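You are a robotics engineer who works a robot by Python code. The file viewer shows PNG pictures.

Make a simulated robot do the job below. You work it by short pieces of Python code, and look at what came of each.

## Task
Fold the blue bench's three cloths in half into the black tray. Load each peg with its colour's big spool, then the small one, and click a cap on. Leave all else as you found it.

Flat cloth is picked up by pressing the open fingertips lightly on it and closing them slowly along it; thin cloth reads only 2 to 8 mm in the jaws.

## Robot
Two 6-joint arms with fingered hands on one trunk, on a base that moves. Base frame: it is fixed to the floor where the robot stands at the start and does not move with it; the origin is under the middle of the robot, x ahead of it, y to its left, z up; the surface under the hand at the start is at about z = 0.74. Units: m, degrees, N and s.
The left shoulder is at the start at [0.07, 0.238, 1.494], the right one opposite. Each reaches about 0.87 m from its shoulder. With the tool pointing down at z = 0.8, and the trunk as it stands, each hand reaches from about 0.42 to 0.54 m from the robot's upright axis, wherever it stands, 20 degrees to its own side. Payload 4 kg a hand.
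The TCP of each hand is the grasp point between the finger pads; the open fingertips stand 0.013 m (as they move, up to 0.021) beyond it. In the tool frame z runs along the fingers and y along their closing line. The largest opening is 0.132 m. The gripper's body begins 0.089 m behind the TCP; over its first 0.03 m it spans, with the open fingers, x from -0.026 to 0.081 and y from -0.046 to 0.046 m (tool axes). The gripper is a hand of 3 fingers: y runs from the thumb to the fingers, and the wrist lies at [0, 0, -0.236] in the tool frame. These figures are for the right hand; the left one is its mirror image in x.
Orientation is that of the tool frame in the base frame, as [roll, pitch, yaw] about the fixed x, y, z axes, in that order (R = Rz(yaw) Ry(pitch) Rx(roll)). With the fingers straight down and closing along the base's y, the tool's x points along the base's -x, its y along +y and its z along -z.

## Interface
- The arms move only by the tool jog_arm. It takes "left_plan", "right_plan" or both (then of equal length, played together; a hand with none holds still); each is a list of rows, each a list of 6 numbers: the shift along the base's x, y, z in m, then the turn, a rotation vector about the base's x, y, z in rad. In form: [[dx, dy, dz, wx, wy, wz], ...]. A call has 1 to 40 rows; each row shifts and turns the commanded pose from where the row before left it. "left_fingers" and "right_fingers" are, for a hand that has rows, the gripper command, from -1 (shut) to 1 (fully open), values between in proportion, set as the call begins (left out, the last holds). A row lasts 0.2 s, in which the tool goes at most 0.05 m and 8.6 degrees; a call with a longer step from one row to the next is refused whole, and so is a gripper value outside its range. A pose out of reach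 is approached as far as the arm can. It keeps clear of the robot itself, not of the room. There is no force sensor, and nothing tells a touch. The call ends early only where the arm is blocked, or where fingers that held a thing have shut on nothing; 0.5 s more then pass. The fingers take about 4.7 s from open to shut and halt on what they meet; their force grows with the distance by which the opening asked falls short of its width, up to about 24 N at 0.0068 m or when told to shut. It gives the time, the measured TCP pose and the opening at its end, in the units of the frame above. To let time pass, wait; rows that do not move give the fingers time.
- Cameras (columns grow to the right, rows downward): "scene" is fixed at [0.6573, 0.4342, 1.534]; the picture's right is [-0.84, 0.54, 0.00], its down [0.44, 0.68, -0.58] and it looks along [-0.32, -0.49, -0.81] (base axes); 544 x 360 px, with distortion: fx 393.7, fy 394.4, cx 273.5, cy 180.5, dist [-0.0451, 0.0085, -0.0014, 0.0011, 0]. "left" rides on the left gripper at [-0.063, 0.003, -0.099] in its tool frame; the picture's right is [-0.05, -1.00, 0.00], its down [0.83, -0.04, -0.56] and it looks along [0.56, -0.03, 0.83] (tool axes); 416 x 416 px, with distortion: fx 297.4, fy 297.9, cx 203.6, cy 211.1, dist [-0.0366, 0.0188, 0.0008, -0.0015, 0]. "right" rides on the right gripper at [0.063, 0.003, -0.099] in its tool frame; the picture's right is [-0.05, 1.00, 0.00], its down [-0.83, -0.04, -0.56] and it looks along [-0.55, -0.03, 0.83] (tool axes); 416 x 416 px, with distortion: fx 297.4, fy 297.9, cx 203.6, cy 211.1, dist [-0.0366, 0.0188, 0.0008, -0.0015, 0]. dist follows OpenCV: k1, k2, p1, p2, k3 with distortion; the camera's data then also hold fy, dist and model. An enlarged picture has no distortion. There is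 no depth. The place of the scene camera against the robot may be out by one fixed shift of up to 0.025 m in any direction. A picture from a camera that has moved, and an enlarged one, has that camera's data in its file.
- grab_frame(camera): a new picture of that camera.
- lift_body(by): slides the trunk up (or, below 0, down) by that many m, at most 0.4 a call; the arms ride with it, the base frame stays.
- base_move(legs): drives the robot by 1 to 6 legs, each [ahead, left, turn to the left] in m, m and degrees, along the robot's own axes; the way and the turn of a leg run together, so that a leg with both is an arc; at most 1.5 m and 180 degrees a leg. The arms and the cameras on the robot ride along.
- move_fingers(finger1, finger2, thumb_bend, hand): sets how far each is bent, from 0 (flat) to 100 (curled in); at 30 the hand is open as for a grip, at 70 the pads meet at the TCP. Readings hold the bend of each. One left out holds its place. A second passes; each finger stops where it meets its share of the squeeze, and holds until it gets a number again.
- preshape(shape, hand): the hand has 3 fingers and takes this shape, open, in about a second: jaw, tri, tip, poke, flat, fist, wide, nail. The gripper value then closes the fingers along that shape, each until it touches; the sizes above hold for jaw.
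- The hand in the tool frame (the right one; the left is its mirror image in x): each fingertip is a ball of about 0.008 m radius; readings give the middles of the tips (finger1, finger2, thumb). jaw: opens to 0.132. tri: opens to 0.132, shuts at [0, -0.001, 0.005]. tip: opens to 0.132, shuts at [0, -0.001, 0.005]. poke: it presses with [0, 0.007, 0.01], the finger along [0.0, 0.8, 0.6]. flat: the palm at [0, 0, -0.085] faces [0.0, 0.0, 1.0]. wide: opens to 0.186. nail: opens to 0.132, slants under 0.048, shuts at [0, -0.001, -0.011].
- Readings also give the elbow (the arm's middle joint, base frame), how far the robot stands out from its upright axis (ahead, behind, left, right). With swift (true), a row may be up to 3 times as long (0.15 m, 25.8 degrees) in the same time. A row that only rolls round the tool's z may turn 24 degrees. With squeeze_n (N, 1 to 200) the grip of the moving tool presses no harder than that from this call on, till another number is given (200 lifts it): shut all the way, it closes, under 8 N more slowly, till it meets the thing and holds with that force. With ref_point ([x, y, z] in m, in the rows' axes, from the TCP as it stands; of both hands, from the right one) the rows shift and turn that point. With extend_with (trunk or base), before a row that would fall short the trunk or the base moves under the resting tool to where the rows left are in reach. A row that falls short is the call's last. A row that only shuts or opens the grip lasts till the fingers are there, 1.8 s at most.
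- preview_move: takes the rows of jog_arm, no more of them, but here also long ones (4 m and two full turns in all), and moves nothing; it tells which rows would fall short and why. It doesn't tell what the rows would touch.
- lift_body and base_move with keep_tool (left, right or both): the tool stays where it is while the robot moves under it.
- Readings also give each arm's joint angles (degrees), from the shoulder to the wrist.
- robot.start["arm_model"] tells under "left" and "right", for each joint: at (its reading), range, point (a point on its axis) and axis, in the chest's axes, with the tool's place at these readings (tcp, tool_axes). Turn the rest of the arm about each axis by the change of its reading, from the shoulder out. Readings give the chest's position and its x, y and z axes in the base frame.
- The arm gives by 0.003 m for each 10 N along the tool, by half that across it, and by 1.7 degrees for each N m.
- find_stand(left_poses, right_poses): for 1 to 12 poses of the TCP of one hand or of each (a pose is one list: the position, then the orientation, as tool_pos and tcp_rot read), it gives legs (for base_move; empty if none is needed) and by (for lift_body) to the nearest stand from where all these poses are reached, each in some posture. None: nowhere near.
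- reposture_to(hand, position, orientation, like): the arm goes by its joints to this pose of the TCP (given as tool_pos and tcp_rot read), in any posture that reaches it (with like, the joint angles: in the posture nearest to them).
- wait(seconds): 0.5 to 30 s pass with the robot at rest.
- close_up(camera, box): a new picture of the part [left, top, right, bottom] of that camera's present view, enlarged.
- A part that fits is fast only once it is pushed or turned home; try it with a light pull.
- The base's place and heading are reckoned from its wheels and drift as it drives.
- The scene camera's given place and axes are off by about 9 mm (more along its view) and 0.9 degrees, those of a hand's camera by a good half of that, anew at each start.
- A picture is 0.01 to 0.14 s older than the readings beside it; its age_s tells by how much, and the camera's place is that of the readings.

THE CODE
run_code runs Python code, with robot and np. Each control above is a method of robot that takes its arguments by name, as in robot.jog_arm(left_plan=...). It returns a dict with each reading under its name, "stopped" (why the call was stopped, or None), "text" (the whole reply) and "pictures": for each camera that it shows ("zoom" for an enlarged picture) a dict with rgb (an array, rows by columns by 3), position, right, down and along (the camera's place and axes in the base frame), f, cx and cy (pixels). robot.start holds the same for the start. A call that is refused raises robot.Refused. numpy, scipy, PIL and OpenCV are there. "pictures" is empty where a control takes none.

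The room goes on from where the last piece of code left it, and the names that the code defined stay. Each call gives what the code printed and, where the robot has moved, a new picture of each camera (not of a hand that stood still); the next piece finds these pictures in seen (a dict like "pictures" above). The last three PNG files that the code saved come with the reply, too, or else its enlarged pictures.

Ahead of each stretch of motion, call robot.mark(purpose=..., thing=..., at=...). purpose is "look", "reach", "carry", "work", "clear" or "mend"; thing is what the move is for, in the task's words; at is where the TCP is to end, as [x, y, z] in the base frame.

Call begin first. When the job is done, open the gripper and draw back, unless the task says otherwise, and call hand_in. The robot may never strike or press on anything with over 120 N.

Request:
begin()

```text
The code runs in /workdir/runs/start0.
time_s: 0.0
left_tool_pos: [0.4877, 0.1909, 0.9779]
left_tcp_rot: [180.0, -0.1, -180.0]
left_opening: 0.1319
left_shape: jaw
left_bend: [30.0, 30.0, 30.0]
left_fingertips: [[-0.0119, 0.0744, 0.0053], [0.0122, 0.0743, 0.0051], [0.0001, -0.0753, 0.0039]]
left_joint angles: [12.8, -7.4, 0.0, 87.0, -7.3, -99.8, 90.4]
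left_elbow: [0.17, 0.197, 1.191]
right_tool_pos: [0.4626, -0.1665, 0.9065]
right_tcp_rot: [179.9, -0.1, 180.0]
right_opening: 0.1319
right_shape: jaw
right_bend: [30.0, 30.0, 30.0]
right_fingertips: [[0.0124, 0.0748, 0.0048], [-0.0117, 0.074, 0.006], [-0.0003, -0.0749, 0.0036]]
right_joint angles: [8.6, -9.9, 0.0, 78.9, -9.8, -87.6, -88.1]
right_elbow: [0.147, -0.182, 1.187]
trunk travel left (down, up): [-0.94, 0.0]
robot x, y, heading: [-0.0032, -0.003, -0.2]
stands out: [0.58, 0.24, 0.3, 0.3]
chest position: [0.0033, 0.0001, 1.4941]
chest axes: [[1.0, 0.0, -0.0022], [0.0, 1.0, -0.0001], [0.0022, 0.0001, 1.0]]
at 0 s; pictures: scene, right, left
```

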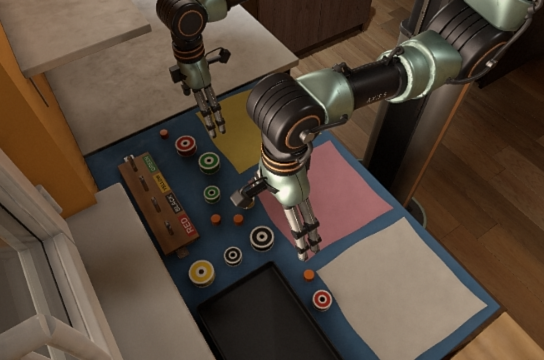

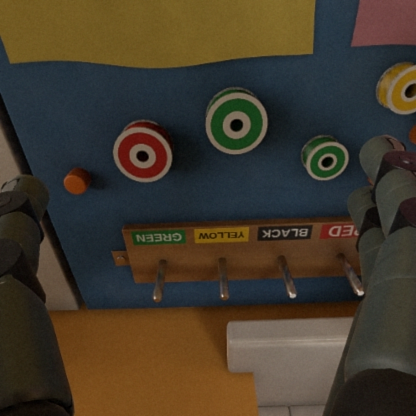

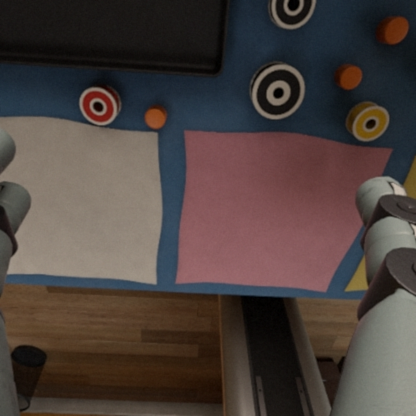

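```python
import json
from PIL import Image
print(robot.start.keys())
for k,v in robot.start.items():
    if k not in ('pictures','text'): print(k, v)
for c,p in robot.start['pictures'].items():
    print(c, {k:(v if k!='rgb' else v.shape) for k,v in p.items()})
    im=Image.fromarray(p['rgb']); im=im.resize((im.width*3,im.height*3),Image.LANCZOS); im.save(f'{c}0.png')
```

```text
dict_keys(['stopped', 'text', 'time_s', 'left_tool_pos', 'left_tcp_rot', 'left_opening', 'left_shape', 'left_bend', 'left_fingertips', 'left_joint angles', 'left_elbow', 'right_tool_pos', 'right_tcp_rot', 'right_opening', 'right_shape', 'right_bend', 'right_fingertips', 'right_joint angles', 'right_elbow', 'trunk travel left (down, up)', 'robot x, y, heading', 'stands out', 'chest position', 'chest axes', 'pictures', 'arm_model'])
stopped None
time_s 0.0
left_tool_pos [0.4877, 0.1909, 0.9779]
left_tcp_rot [180.0, -0.1, -180.0]
left_opening 0.1319
left_shape jaw
left_bend [30.0, 30.0, 30.0]
left_fingertips [[-0.0119, 0.0744, 0.0053], [0.0122, 0.0743, 0.0051], [0.0001, -0.0753, 0.0039]]
left_joint angles [12.8, -7.4, 0.0, 87.0, -7.3, -99.8, 90.4]
left_elbow [0.17, 0.197, 1.191]
right_tool_pos [0.4626, -0.1665, 0.9065]
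right_tcp_rot [179.9, -0.1, 180.0]
right_opening 0.1319
right_shape jaw
right_bend [30.0, 30.0, 30.0]
right_fingertips [[0.0124, 0.0748, 0.0048], [-0.0117, 0.074, 0.006], [-0.0003, -0.0749, 0.0036]]
right_joint angles [8.6, -9.9, 0.0, 78.9, -9.8, -87.6, -88.1]
right_elbow [0.147, -0.182, 1.187]
trunk travel left (down, up) [-0.94, 0.0]
robot x, y, heading [-0.0032, -0.003, -0.2]
stands out [0.58, 0.24, 0.3, 0.3]
chest position [0.0033, 0.0001, 1.4941]
chest axes [[1.0, 0.0, -0.0022], [0.0, 1.0, -0.0001], [0.0022, 0.0001, 1.0]]
arm_model {'left': {'at': [12.81, -7.35, 0.0, 87.0, -7.29, -99.85, 90.38], 'range': [[-66.0, 170.0], [-23.0, 147.0], [0.0, 0.0], [2.0, 144.0], [-164.0, 164.0], [-115.0, 115.0], [-172.0, 172.0]], 'point': [[0.0667, 0.1678, 0.0006], [0.0667, 0.2376, 0.0006], [0.088, 0.2253, -0.0923], [0.167, 0.1966, -0.3025], [0.2715, 0.1921, -0.3143], [0.4828, 0.1906, -0.2772], [0.4829, 0.1907, -0.3322]], 'axis': [[0.0, -1.0, -0.0001], [0.9746, 0.0, 0.2239], [0.0, 0.0, 0.0], [-0.0286, -0.9918, 0.1246], [-0.9849, 0.0067, -0.173], [-0.0067, -1.0, -0.0004], [-0.002, -0.0004, 1.0]], 'slides': [False, False, False, False, False, False, False], 'tcp': [0.4833, 0.1907, -0.5135], 'tool_axes': [[-1.0, 0.0001, -0.002], [0.0001, 1.0, 0.0004], [0.002, 0.0004, -1.0]]}, 'right': {'at': [8.58, -9.93, 0.0, 78.89, -9.78, -87.58, -88.06], 'range': [[-66.0, 170.0], [-23.0, 147.0], [0.0, 0.0], [2.0, 144.0], [-164.0, 164.0], [-115.0, 115.0], [-172.0, 172.0]], 'point': [[0.0667, -0.168, 0.0006], [0.0667, -0.2378, 0.0006], [0.081, -0.2212, -0.0931], [0.144, -0.1825, -0.307], [0.2435, -0.174, -0.3404], [0.4578, -0.1669, -0.3488], [0.4579, -0.1668, -0.4038]], 'axis': [[0.0, -1.0, -0.0001], [-0.9885, 0.0, -0.1514], [0.0, 0.0, 0.0], [0.0261, -0.985, -0.1706], [0.9987, 0.0332, -0.039], [0.0332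, -0.9994, -0.0009], [0.0032, 0.001, -1.0]], 'slides': [False, False, False, False, False, False, False], 'tcp': [0.4585, -0.1667, -0.5851], 'tool_axes': [[-1.0, 0.0006, -0.0032], [0.0006, 1.0, 0.001], [0.0032, 0.001, -1.0]]}}
scene {'position': array([0.6573, 0.4342, 1.534 ]), 'right': array([-0.8388,  0.5444,  0.    ]), 'down': array([ 0.4425,  0.6818, -0.5826]), 'along': array([-0.3172, -0.4887, -0.8127]), 'f': 393.7, 'cx': 273.5, 'cy': 180.5, 'fy': 394.4, 'dist': array([-0.0451,  0.0085, -0.0014,  0.0011,  0.    ]), 'model': 'radial', 'age_s': 0.1, 'rgb': (360, 544, 3)}
right {'position': array([ 0.4014, -0.163 ,  1.0062]), 'right': array([ 5.210e-02,  9.986e-01, -1.000e-04]), 'down': array([ 0.8316, -0.0434,  0.5538]), 'along': array([ 0.553 , -0.0288, -0.8327]), 'f': 297.4, 'cx': 203.6, 'cy': 211.1, 'fy': 297.9, 'dist': array([-0.0366,  0.0188,  0.0008, -0.0015,  0.    ]), 'model': 'radial', 'age_s': 0.076, 'rgb': (416, 416, 3)}
left {'position': array([0.5501, 0.1936, 1.0779]), 'right': array([ 5.200e-02, -9.987e-01,  2.000e-04]), 'down': array([-0.829 , -0.0431,  0.5575]), 'along': array([-0.5568, -0.0293, -0.8302]), 'f': 297.4, 'cx': 203.6, 'cy': 211.1, 'fy': 297.9, 'dist': array([-0.0366,  0.0188,  0.0008, -0.0015,  0.    ]), 'model': 'radial', 'age_s': 0.102, 'rgb': (416, 416, 3)}
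at 0 s; pictures: scene0.png, right0.png, left0.png
```

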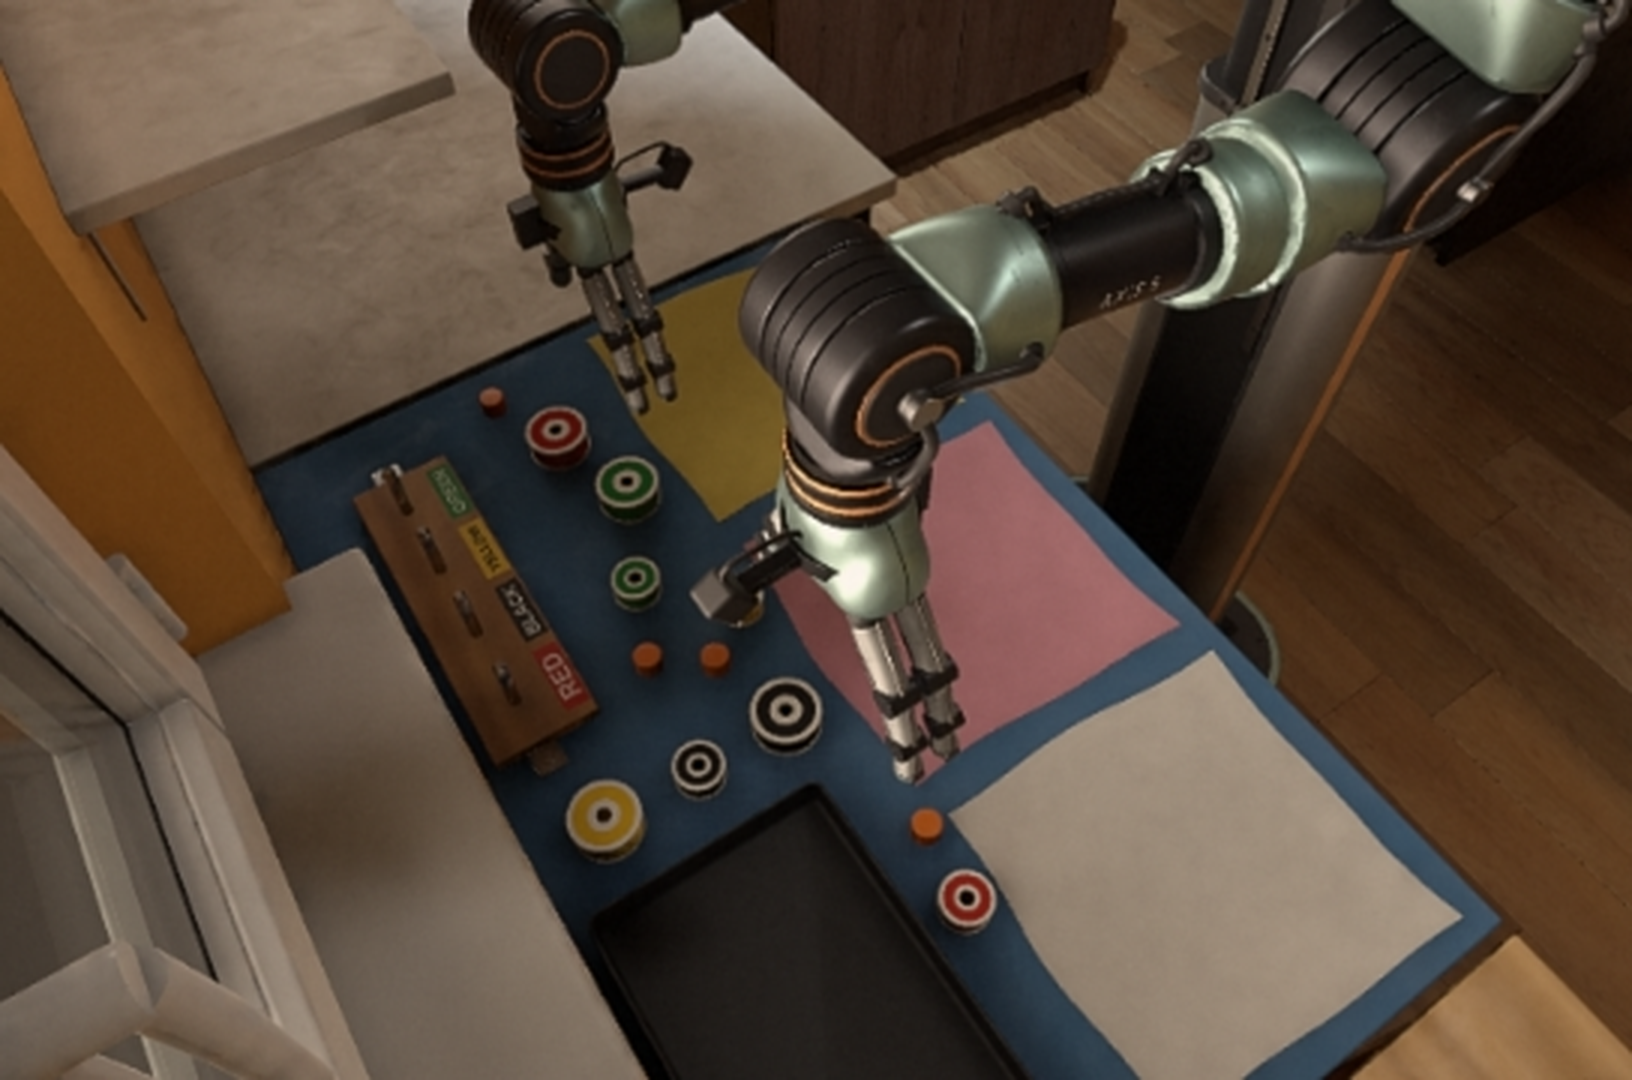

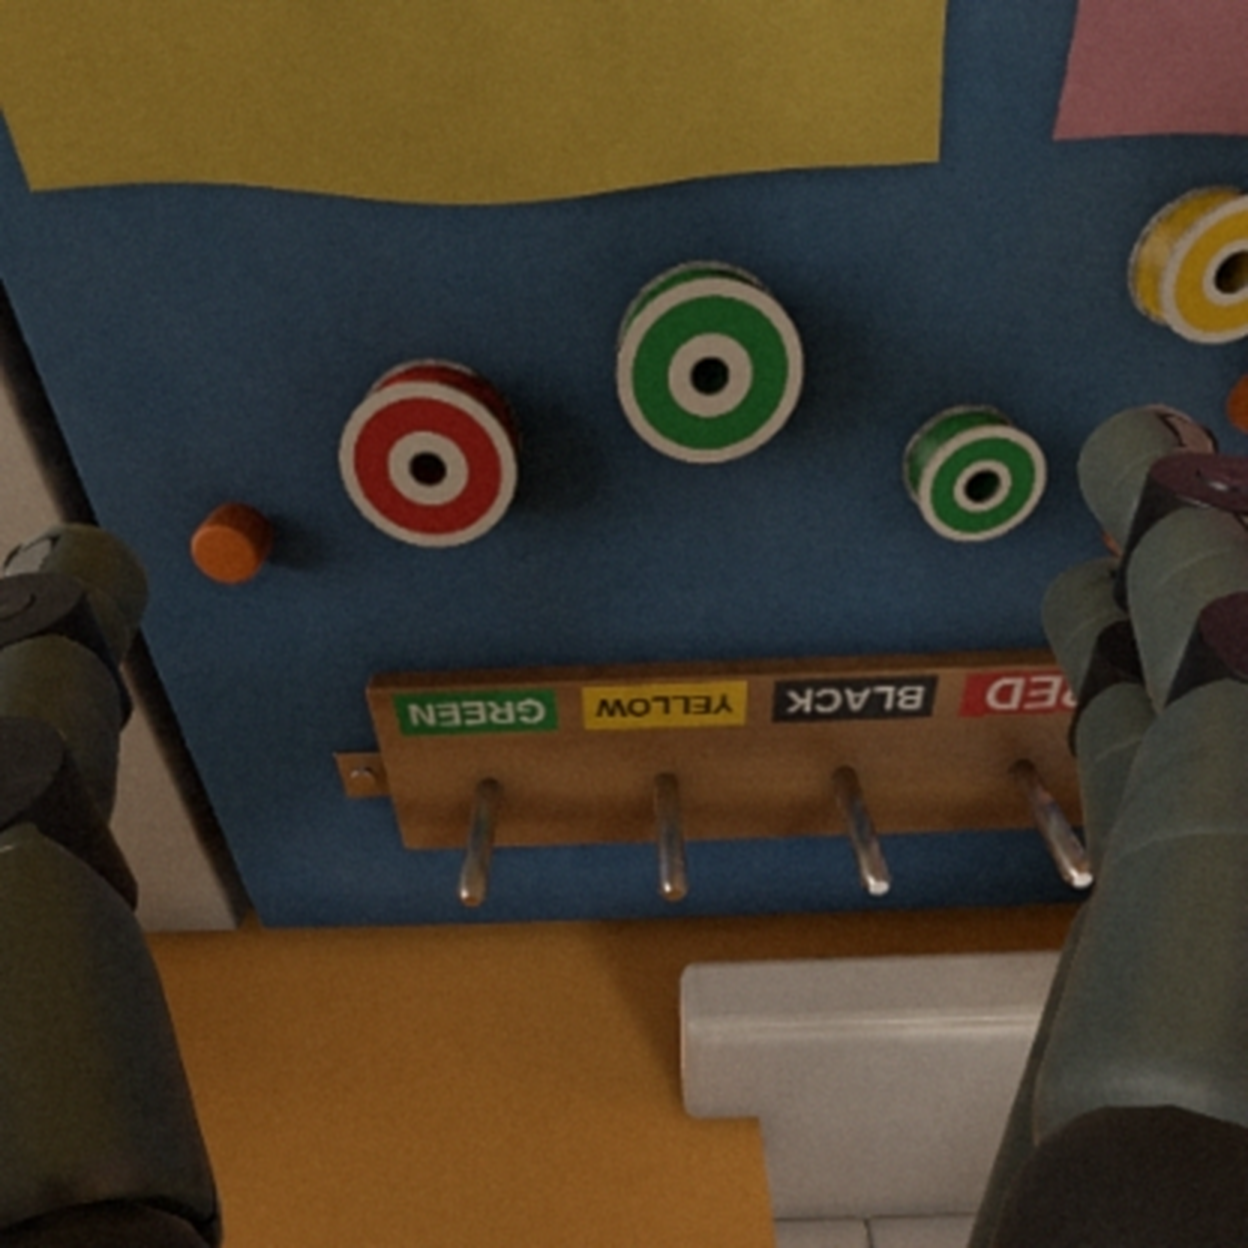

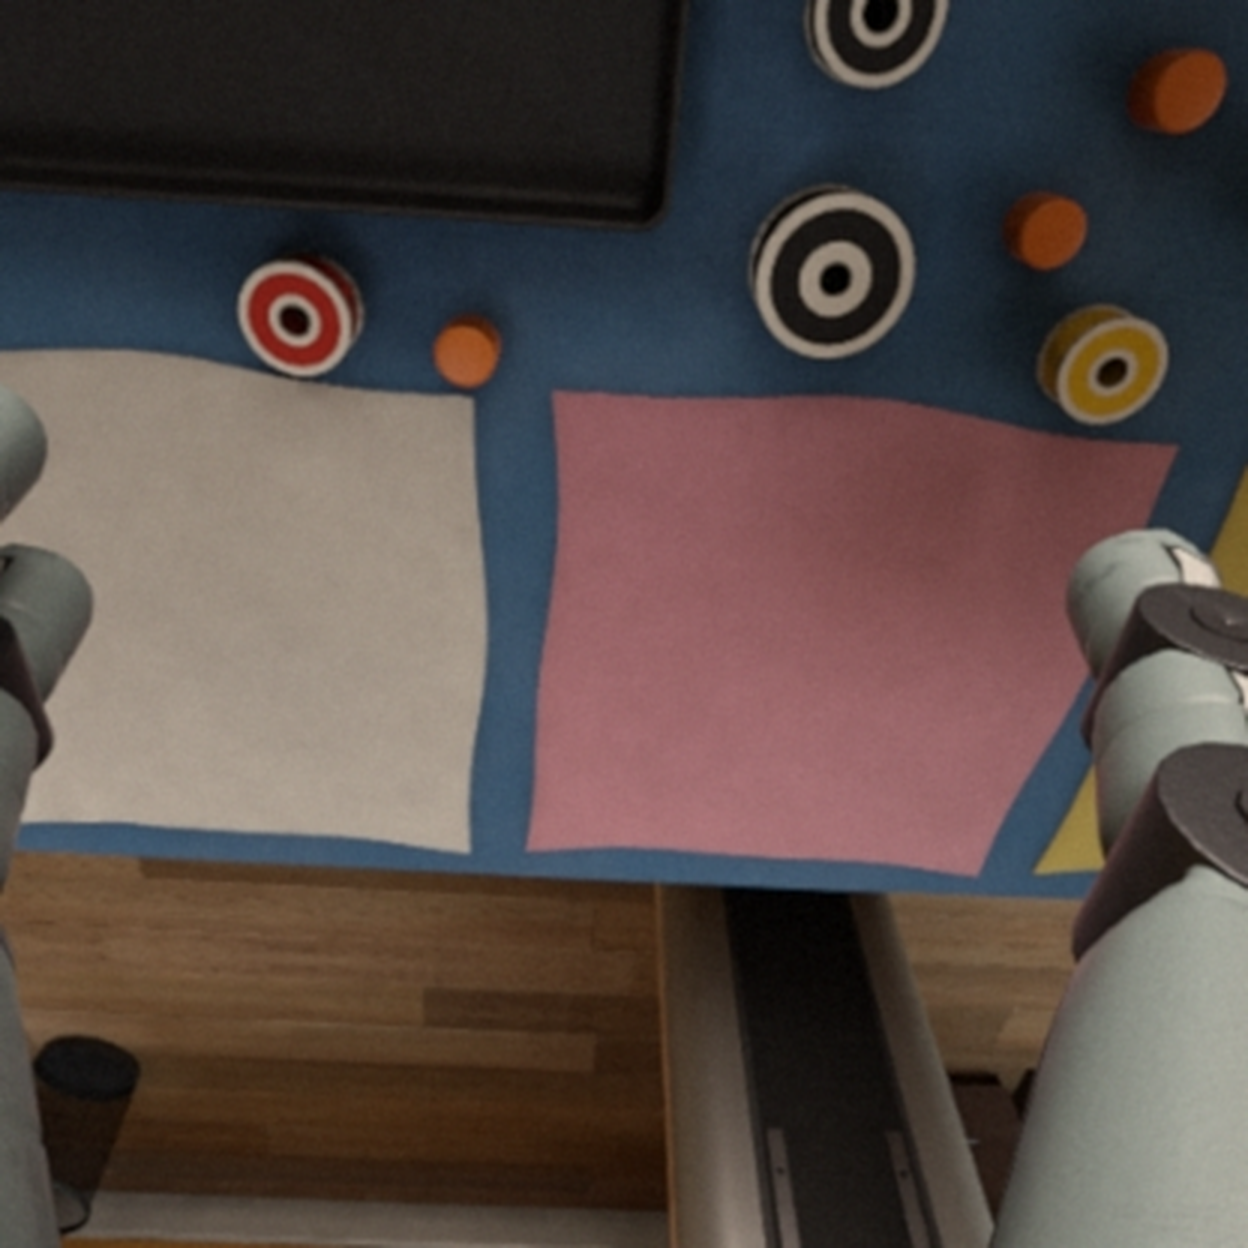

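```python
import cv2
from scipy.spatial.transform import Rotation as Rot
from PIL import ImageDraw
np.set_printoptions(precision=4,suppress=True,linewidth=160)
def K_of(p):
    return np.array([[p['f'],0,p['cx']],[0,p.get('fy',p['f']),p['cy']],[0,0,1.]]), (np.array(p['dist'],float) if p.get('dist') is not None else np.zeros(5))
def Rc(p):
    M=np.array([p['right'],p['down'],p['along']],float)
    U,S,Vt=np.linalg.svd(M); return U@Vt
def ray(p,uv):
    K,d=K_of(p)
    n=cv2.undistortPoints(np.array(uv,float).reshape(-1,1,2),K,d).reshape(-1,2)
    v=np.c_[n,np.ones(len(n))]@Rc(p)
    v/=np.linalg.norm(v,axis=1)[:,None]
    return v
def onz(p,uv,z):
    v=ray(p,uv); o=np.array(p['position'])
    r=o+v*((z-o[2])/v[:,2])[:,None]
    return r[0] if np.ndim(uv)==1 else r
def proj(p,X):
    K,d=K_of(p); X=np.array(X,float)
    c=(X.reshape(-1,3)-p['position'])@Rc(p).T
    uv,_=cv2.projectPoints(c.reshape(-1,1,3),np.zeros(3),np.zeros(3),K,d)
    uv=uv.reshape(-1,2)
    return uv[0] if X.ndim==1 else uv
def tri(obs):
    A=np.zeros((3,3));b=np.zeros(3);L=[]
    for p,uv in obs:
        v=ray(p,uv)[0];o=np.array(p['position']);M=np.eye(3)-np.outer(v,v);A+=M;b+=M@o;L.append((M,o))
    X=np.linalg.solve(A,b)
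    return X,[round(float(np.linalg.norm(M@(X-o))),4) for M,o in L]
def topdown(p,z,xr=(0.15,0.8),yr=(-0.45,0.6),res=0.001,grid=0.05,gain=1.0):
    xs=np.arange(xr[1],xr[0],-res); ys=np.arange(yr[1],yr[0],-res)
    X,Y=np.meshgrid(xs,ys,indexing='ij')
    P=np.stack([X,Y,np.full_like(X,z)],-1).reshape(-1,3)
    c=(P-p['position'])@Rc(p).T
    K,d=K_of(p)
    x=c[:,0]/c[:,2];y=c[:,1]/c[:,2];r2=x*x+y*y
    rad=1+d[0]*r2+d[1]*r2*r2
    xd=x*rad+2*d[2]*x*y+d[3]*(r2+2*x*x); yd=y*rad+d[2]*(r2+2*y*y)+2*d[3]*x*y
    u=K[0,0]*xd+K[0,2];v=K[1,1]*yd+K[1,2]
    u[c[:,2]<=0.01]=-10
    im=cv2.remap(p['rgb'],u.reshape(X.shape).astype(np.float32),v.reshape(X.shape).astype(np.float32),cv2.INTER_CUBIC)
    im=np.clip(im.astype(float)*gain,0,255).astype(np.uint8)
    I=Image.fromarray(im);D=ImageDraw.Draw(I,'RGBA')
    if grid:
        for gx in np.arange(np.ceil(xr[0]/grid)*grid,xr[1],grid):
            r=(xr[1]-gx)/res;D.line([(0,r),(I.width,r)],fill=(255,255,255,70));D.text((2,r),f'{gx:.2f}',fill=(255,255,0,255))
        for gy in np.arange(np.ceil(yr[0]/grid)*grid,yr[1],grid):
            cc=(yr[1]-gy)/res;D.line([(cc,0),(cc,I.height)],fill=(255,255,255,70));D.text((cc+2,2),f'{gy:.2f}',fill=(255,255,0,255))
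    return I
P0=robot.start['pictures']
for c in ['scene','left','right']:
    topdown(P0[c],0.74,res=0.0007,gain=1.4).save(f'td_{c}.png')
```

```text
at 0 s; pictures: td_scene.png, td_left.png, td_right.png
```

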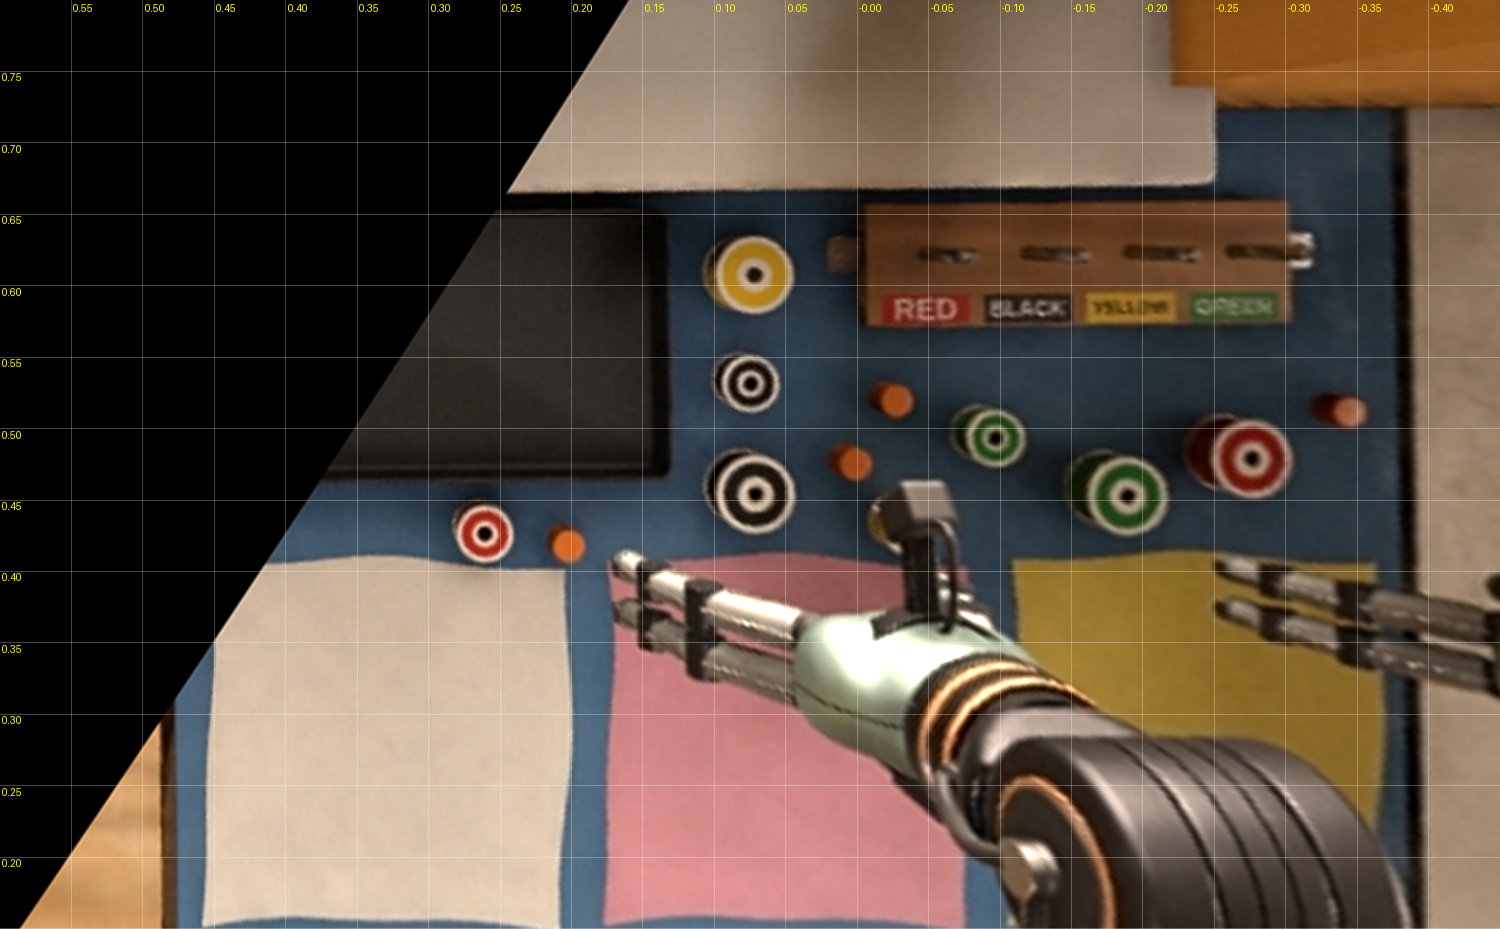

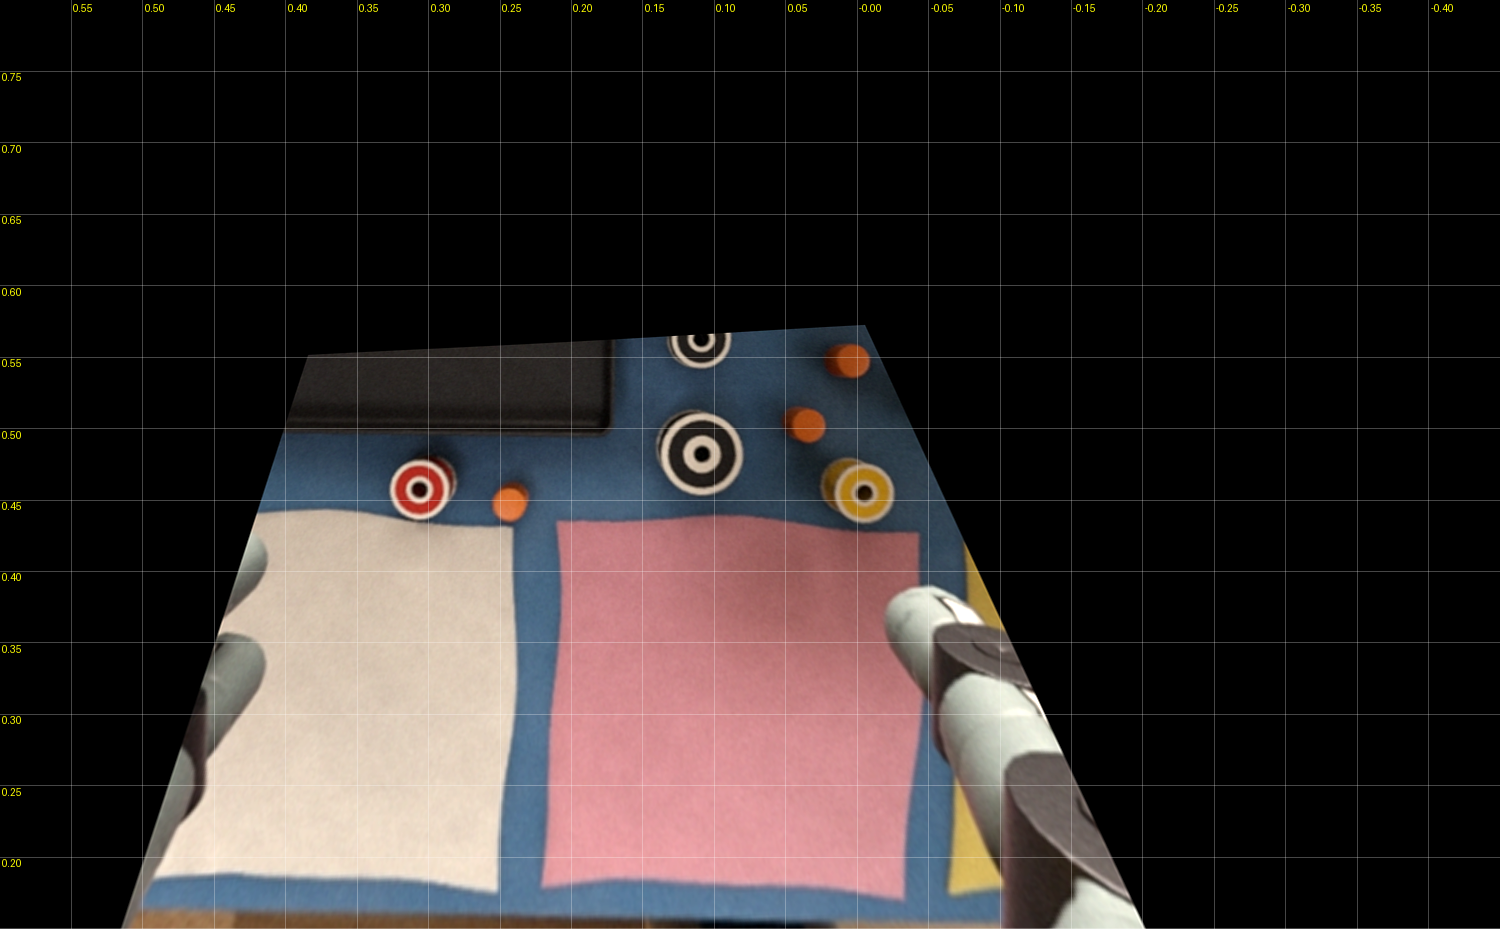

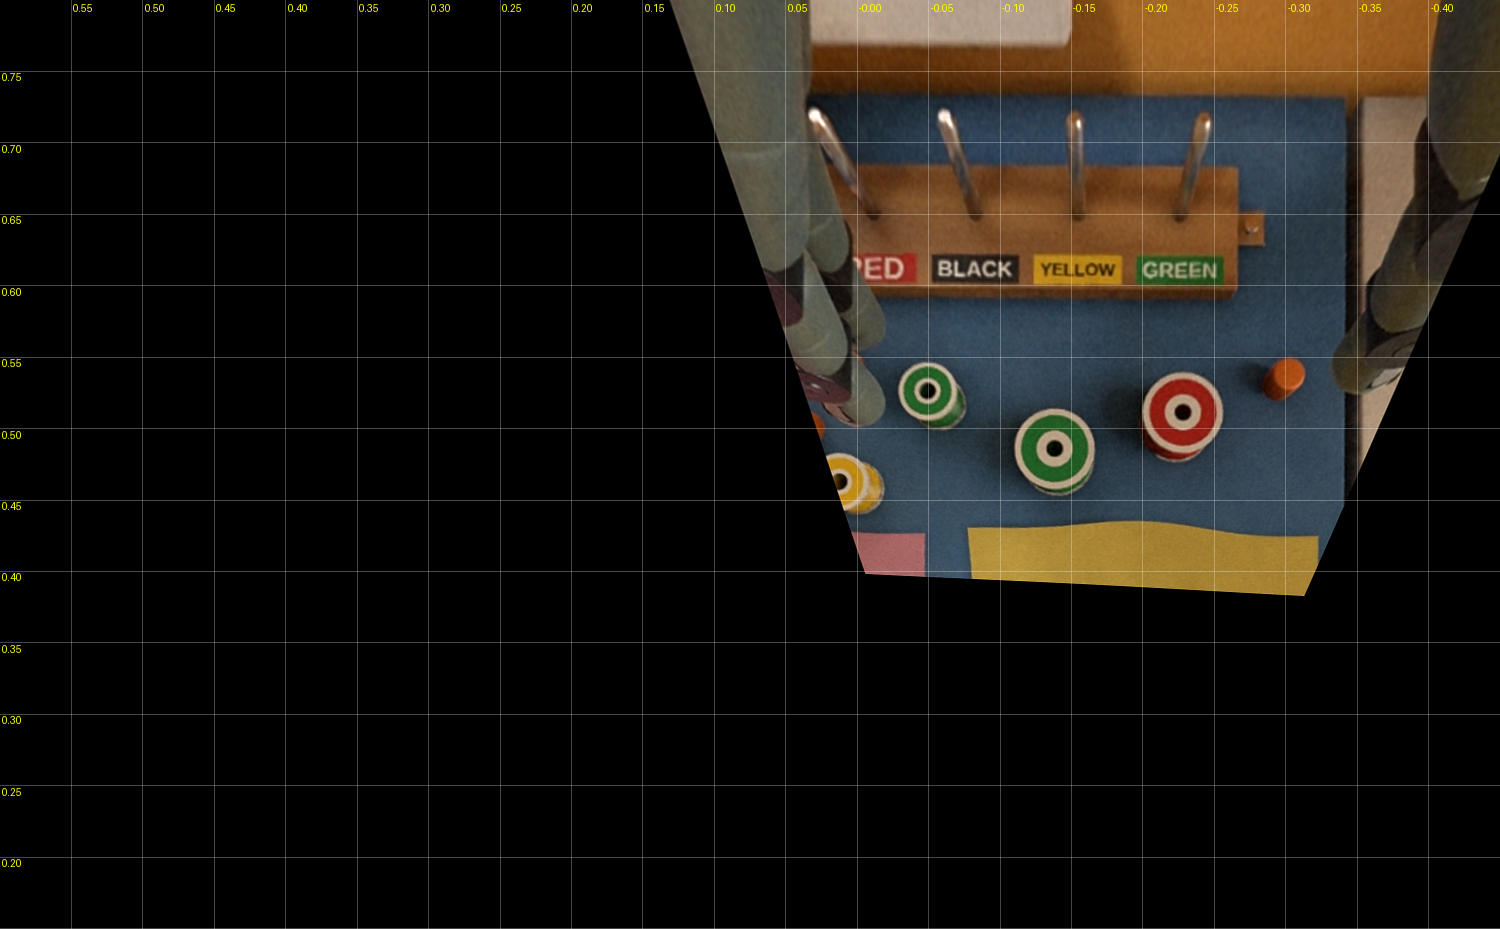

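```python
Z={}
def cu(cam,box,name=None,gain=1.0):
    r=robot.close_up(camera=cam,box=list(map(int,box)))
    p=r['pictures']['zoom']
    if name:
        Z[name]=p
        Image.fromarray(np.clip(p['rgb'].astype(float)*gain,0,255).astype(np.uint8)).save(name+'.png')
    return p
p=cu('right',[110,210,380,320],'r_rack',1.5)
print({k:(v if k!='rgb' else v.shape) for k,v in p.items()})
p=cu('scene',[105,135,225,265],'s_rack',1.5)
print({k:(v if k!='rgb' else v.shape) for k,v in p.items()})
p=cu('scene',[180,220,360,360],'s_tray',2.0)
```

```text
{'position': array([ 0.4014, -0.163 ,  1.0062]), 'right': array([ 0.0521,  0.9986, -0.0001]), 'down': array([ 0.8316, -0.0434,  0.5538]), 'along': array([ 0.553 , -0.0288, -0.8327]), 'f': 452.6, 'cx': 143.0, 'cy': 124.9, 'age_s': 0.076, 'rgb': (416, 416, 3)}
{'position': array([0.6573, 0.4342, 1.534 ]), 'right': array([-0.8388,  0.5444,  0.    ]), 'down': array([ 0.4425,  0.6818, -0.5826]), 'along': array([-0.3172, -0.4887, -0.8127]), 'f': 1075.2, 'cx': 571.1, 'cy': 124.9, 'age_s': 0.1, 'rgb': (358, 544, 3)}
at 0 s; pictures: r_rack.png, s_rack.png, s_tray.png
```

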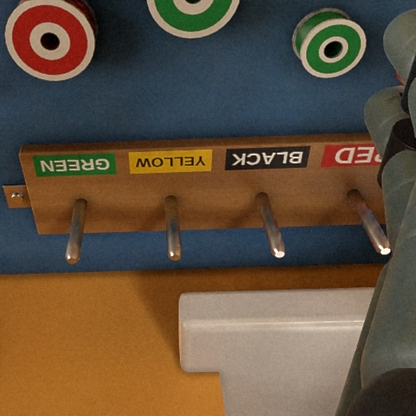

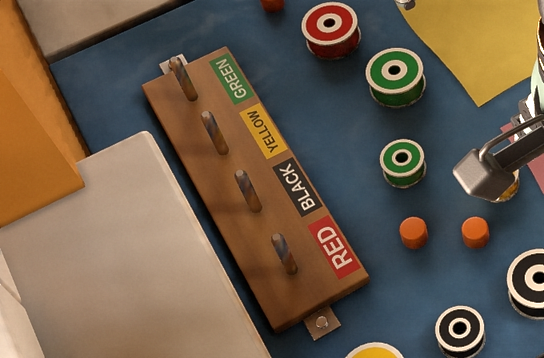

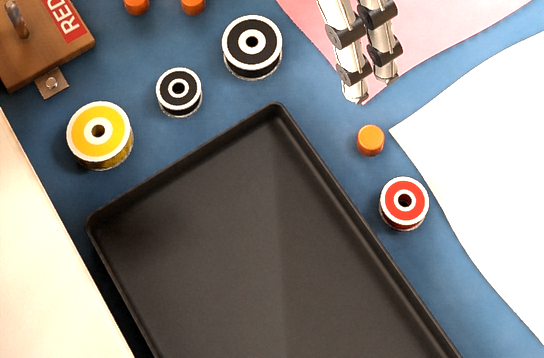

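```python
import time,pickle
def mosaic(cam,nx=3,ny=3,box=None,scale=None):
    W,H=(544,360) if cam=='scene' else (416,416)
    if box is None: box=[0,0,W,H]
    x0,y0,x1,y1=box
    w=(x1-x0)/nx;h=(y1-y0)/ny
    tiles=[]
    for j in range(ny):
        for i in range(nx):
            b=[max(0,int(x0+i*w-4)),max(0,int(y0+j*h-4)),min(W,int(x0+(i+1)*w+5)),min(H,int(y0+(j+1)*h+5))]
            tiles.append(robot.close_up(camera=cam,box=b)['pictures']['zoom'])
    f=np.median([t['f'] for t in tiles]) if scale is None else scale
    ext=np.array([[(-0.5-t['cx'])/t['f'],(-0.5-t['cy'])/t['f'],(t['rgb'].shape[1]-0.5-t['cx'])/t['f'],(t['rgb'].shape[0]-0.5-t['cy'])/t['f']] for t in tiles])
    lo=ext[:,:2].min(0);hi=ext[:,2:].max(0)
    Wm,Hm=((hi-lo)*f).astype(int); cx,cy=-lo*f
    acc=np.zeros((Hm,Wm,3),np.float32);wt=np.zeros((Hm,Wm),np.float32)
    for t in tiles:
        s=f/t['f'];M=np.array([[s,0,cx-s*t['cx']],[0,s,cy-s*t['cy']]])
        hh,ww=t['rgb'].shape[:2]
        wy=np.minimum(np.arange(hh),np.arange(hh)[::-1]);wx=np.minimum(np.arange(ww),np.arange(ww)[::-1])
        wgt=np.clip(np.minimum.outer(wy,wx),0,12).astype(np.float32)**2
        wi=cv2.warpAffine(wgt,M,(Wm,Hm))
        acc+=cv2.warpAffine(t['rgb'].astype(np.float32),M,(Wm,Hm),flags=cv2.INTER_CUBIC,borderMode=cv2.BORDER_REPLICATE)*wi[...,None];wt+=wi
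    im=np.clip(acc/np.maximum(wt,1e-6)[...,None],0,255).astype(np.uint8)
    t=tiles[0]
    return dict(rgb=im,position=t['position'],right=t['right'],down=t['down'],along=t['along'],f=f,cx=cx,cy=cy,cam=cam)
def show(p,name,gain=1.0,box=None,sc=1,gamma=1.0):
    im=p['rgb'] if isinstance(p,dict) else p
    if box is not None: im=im[box[1]:box[3],box[0]:box[2]]
    im=np.clip(255*(im.astype(float)/255*gain)**gamma,0,255).astype(np.uint8)
    I=Image.fromarray(im)
    if sc!=1: I=I.resize((int(I.width*sc),int(I.height*sc)),Image.BICUBIC)
    I.save(name+'.png')
t0=time.time()
M={}
M['s0']=mosaic('scene',3,3);M['l0']=mosaic('left',3,3);M['r0']=mosaic('right',3,3)
print(time.time()-t0)
for k in M: show(M[k],k,1.2,gamma=0.85); print(k,M[k]['rgb'].shape,M[k]['f'],M[k]['cx'],M[k]['cy'])
```

```text
18.241577863693237
s0 (1025, 1560, 3) 1090.4 785.5171018756897 513.0587327823692
l0 (1192, 1192, 3) 831.9 582.5714804063861 606.1765864332604
r0 (1192, 1192, 3) 831.9 582.5714804063861 606.1765864332604
at 0 s; pictures: s0.png, l0.png, r0.png
```

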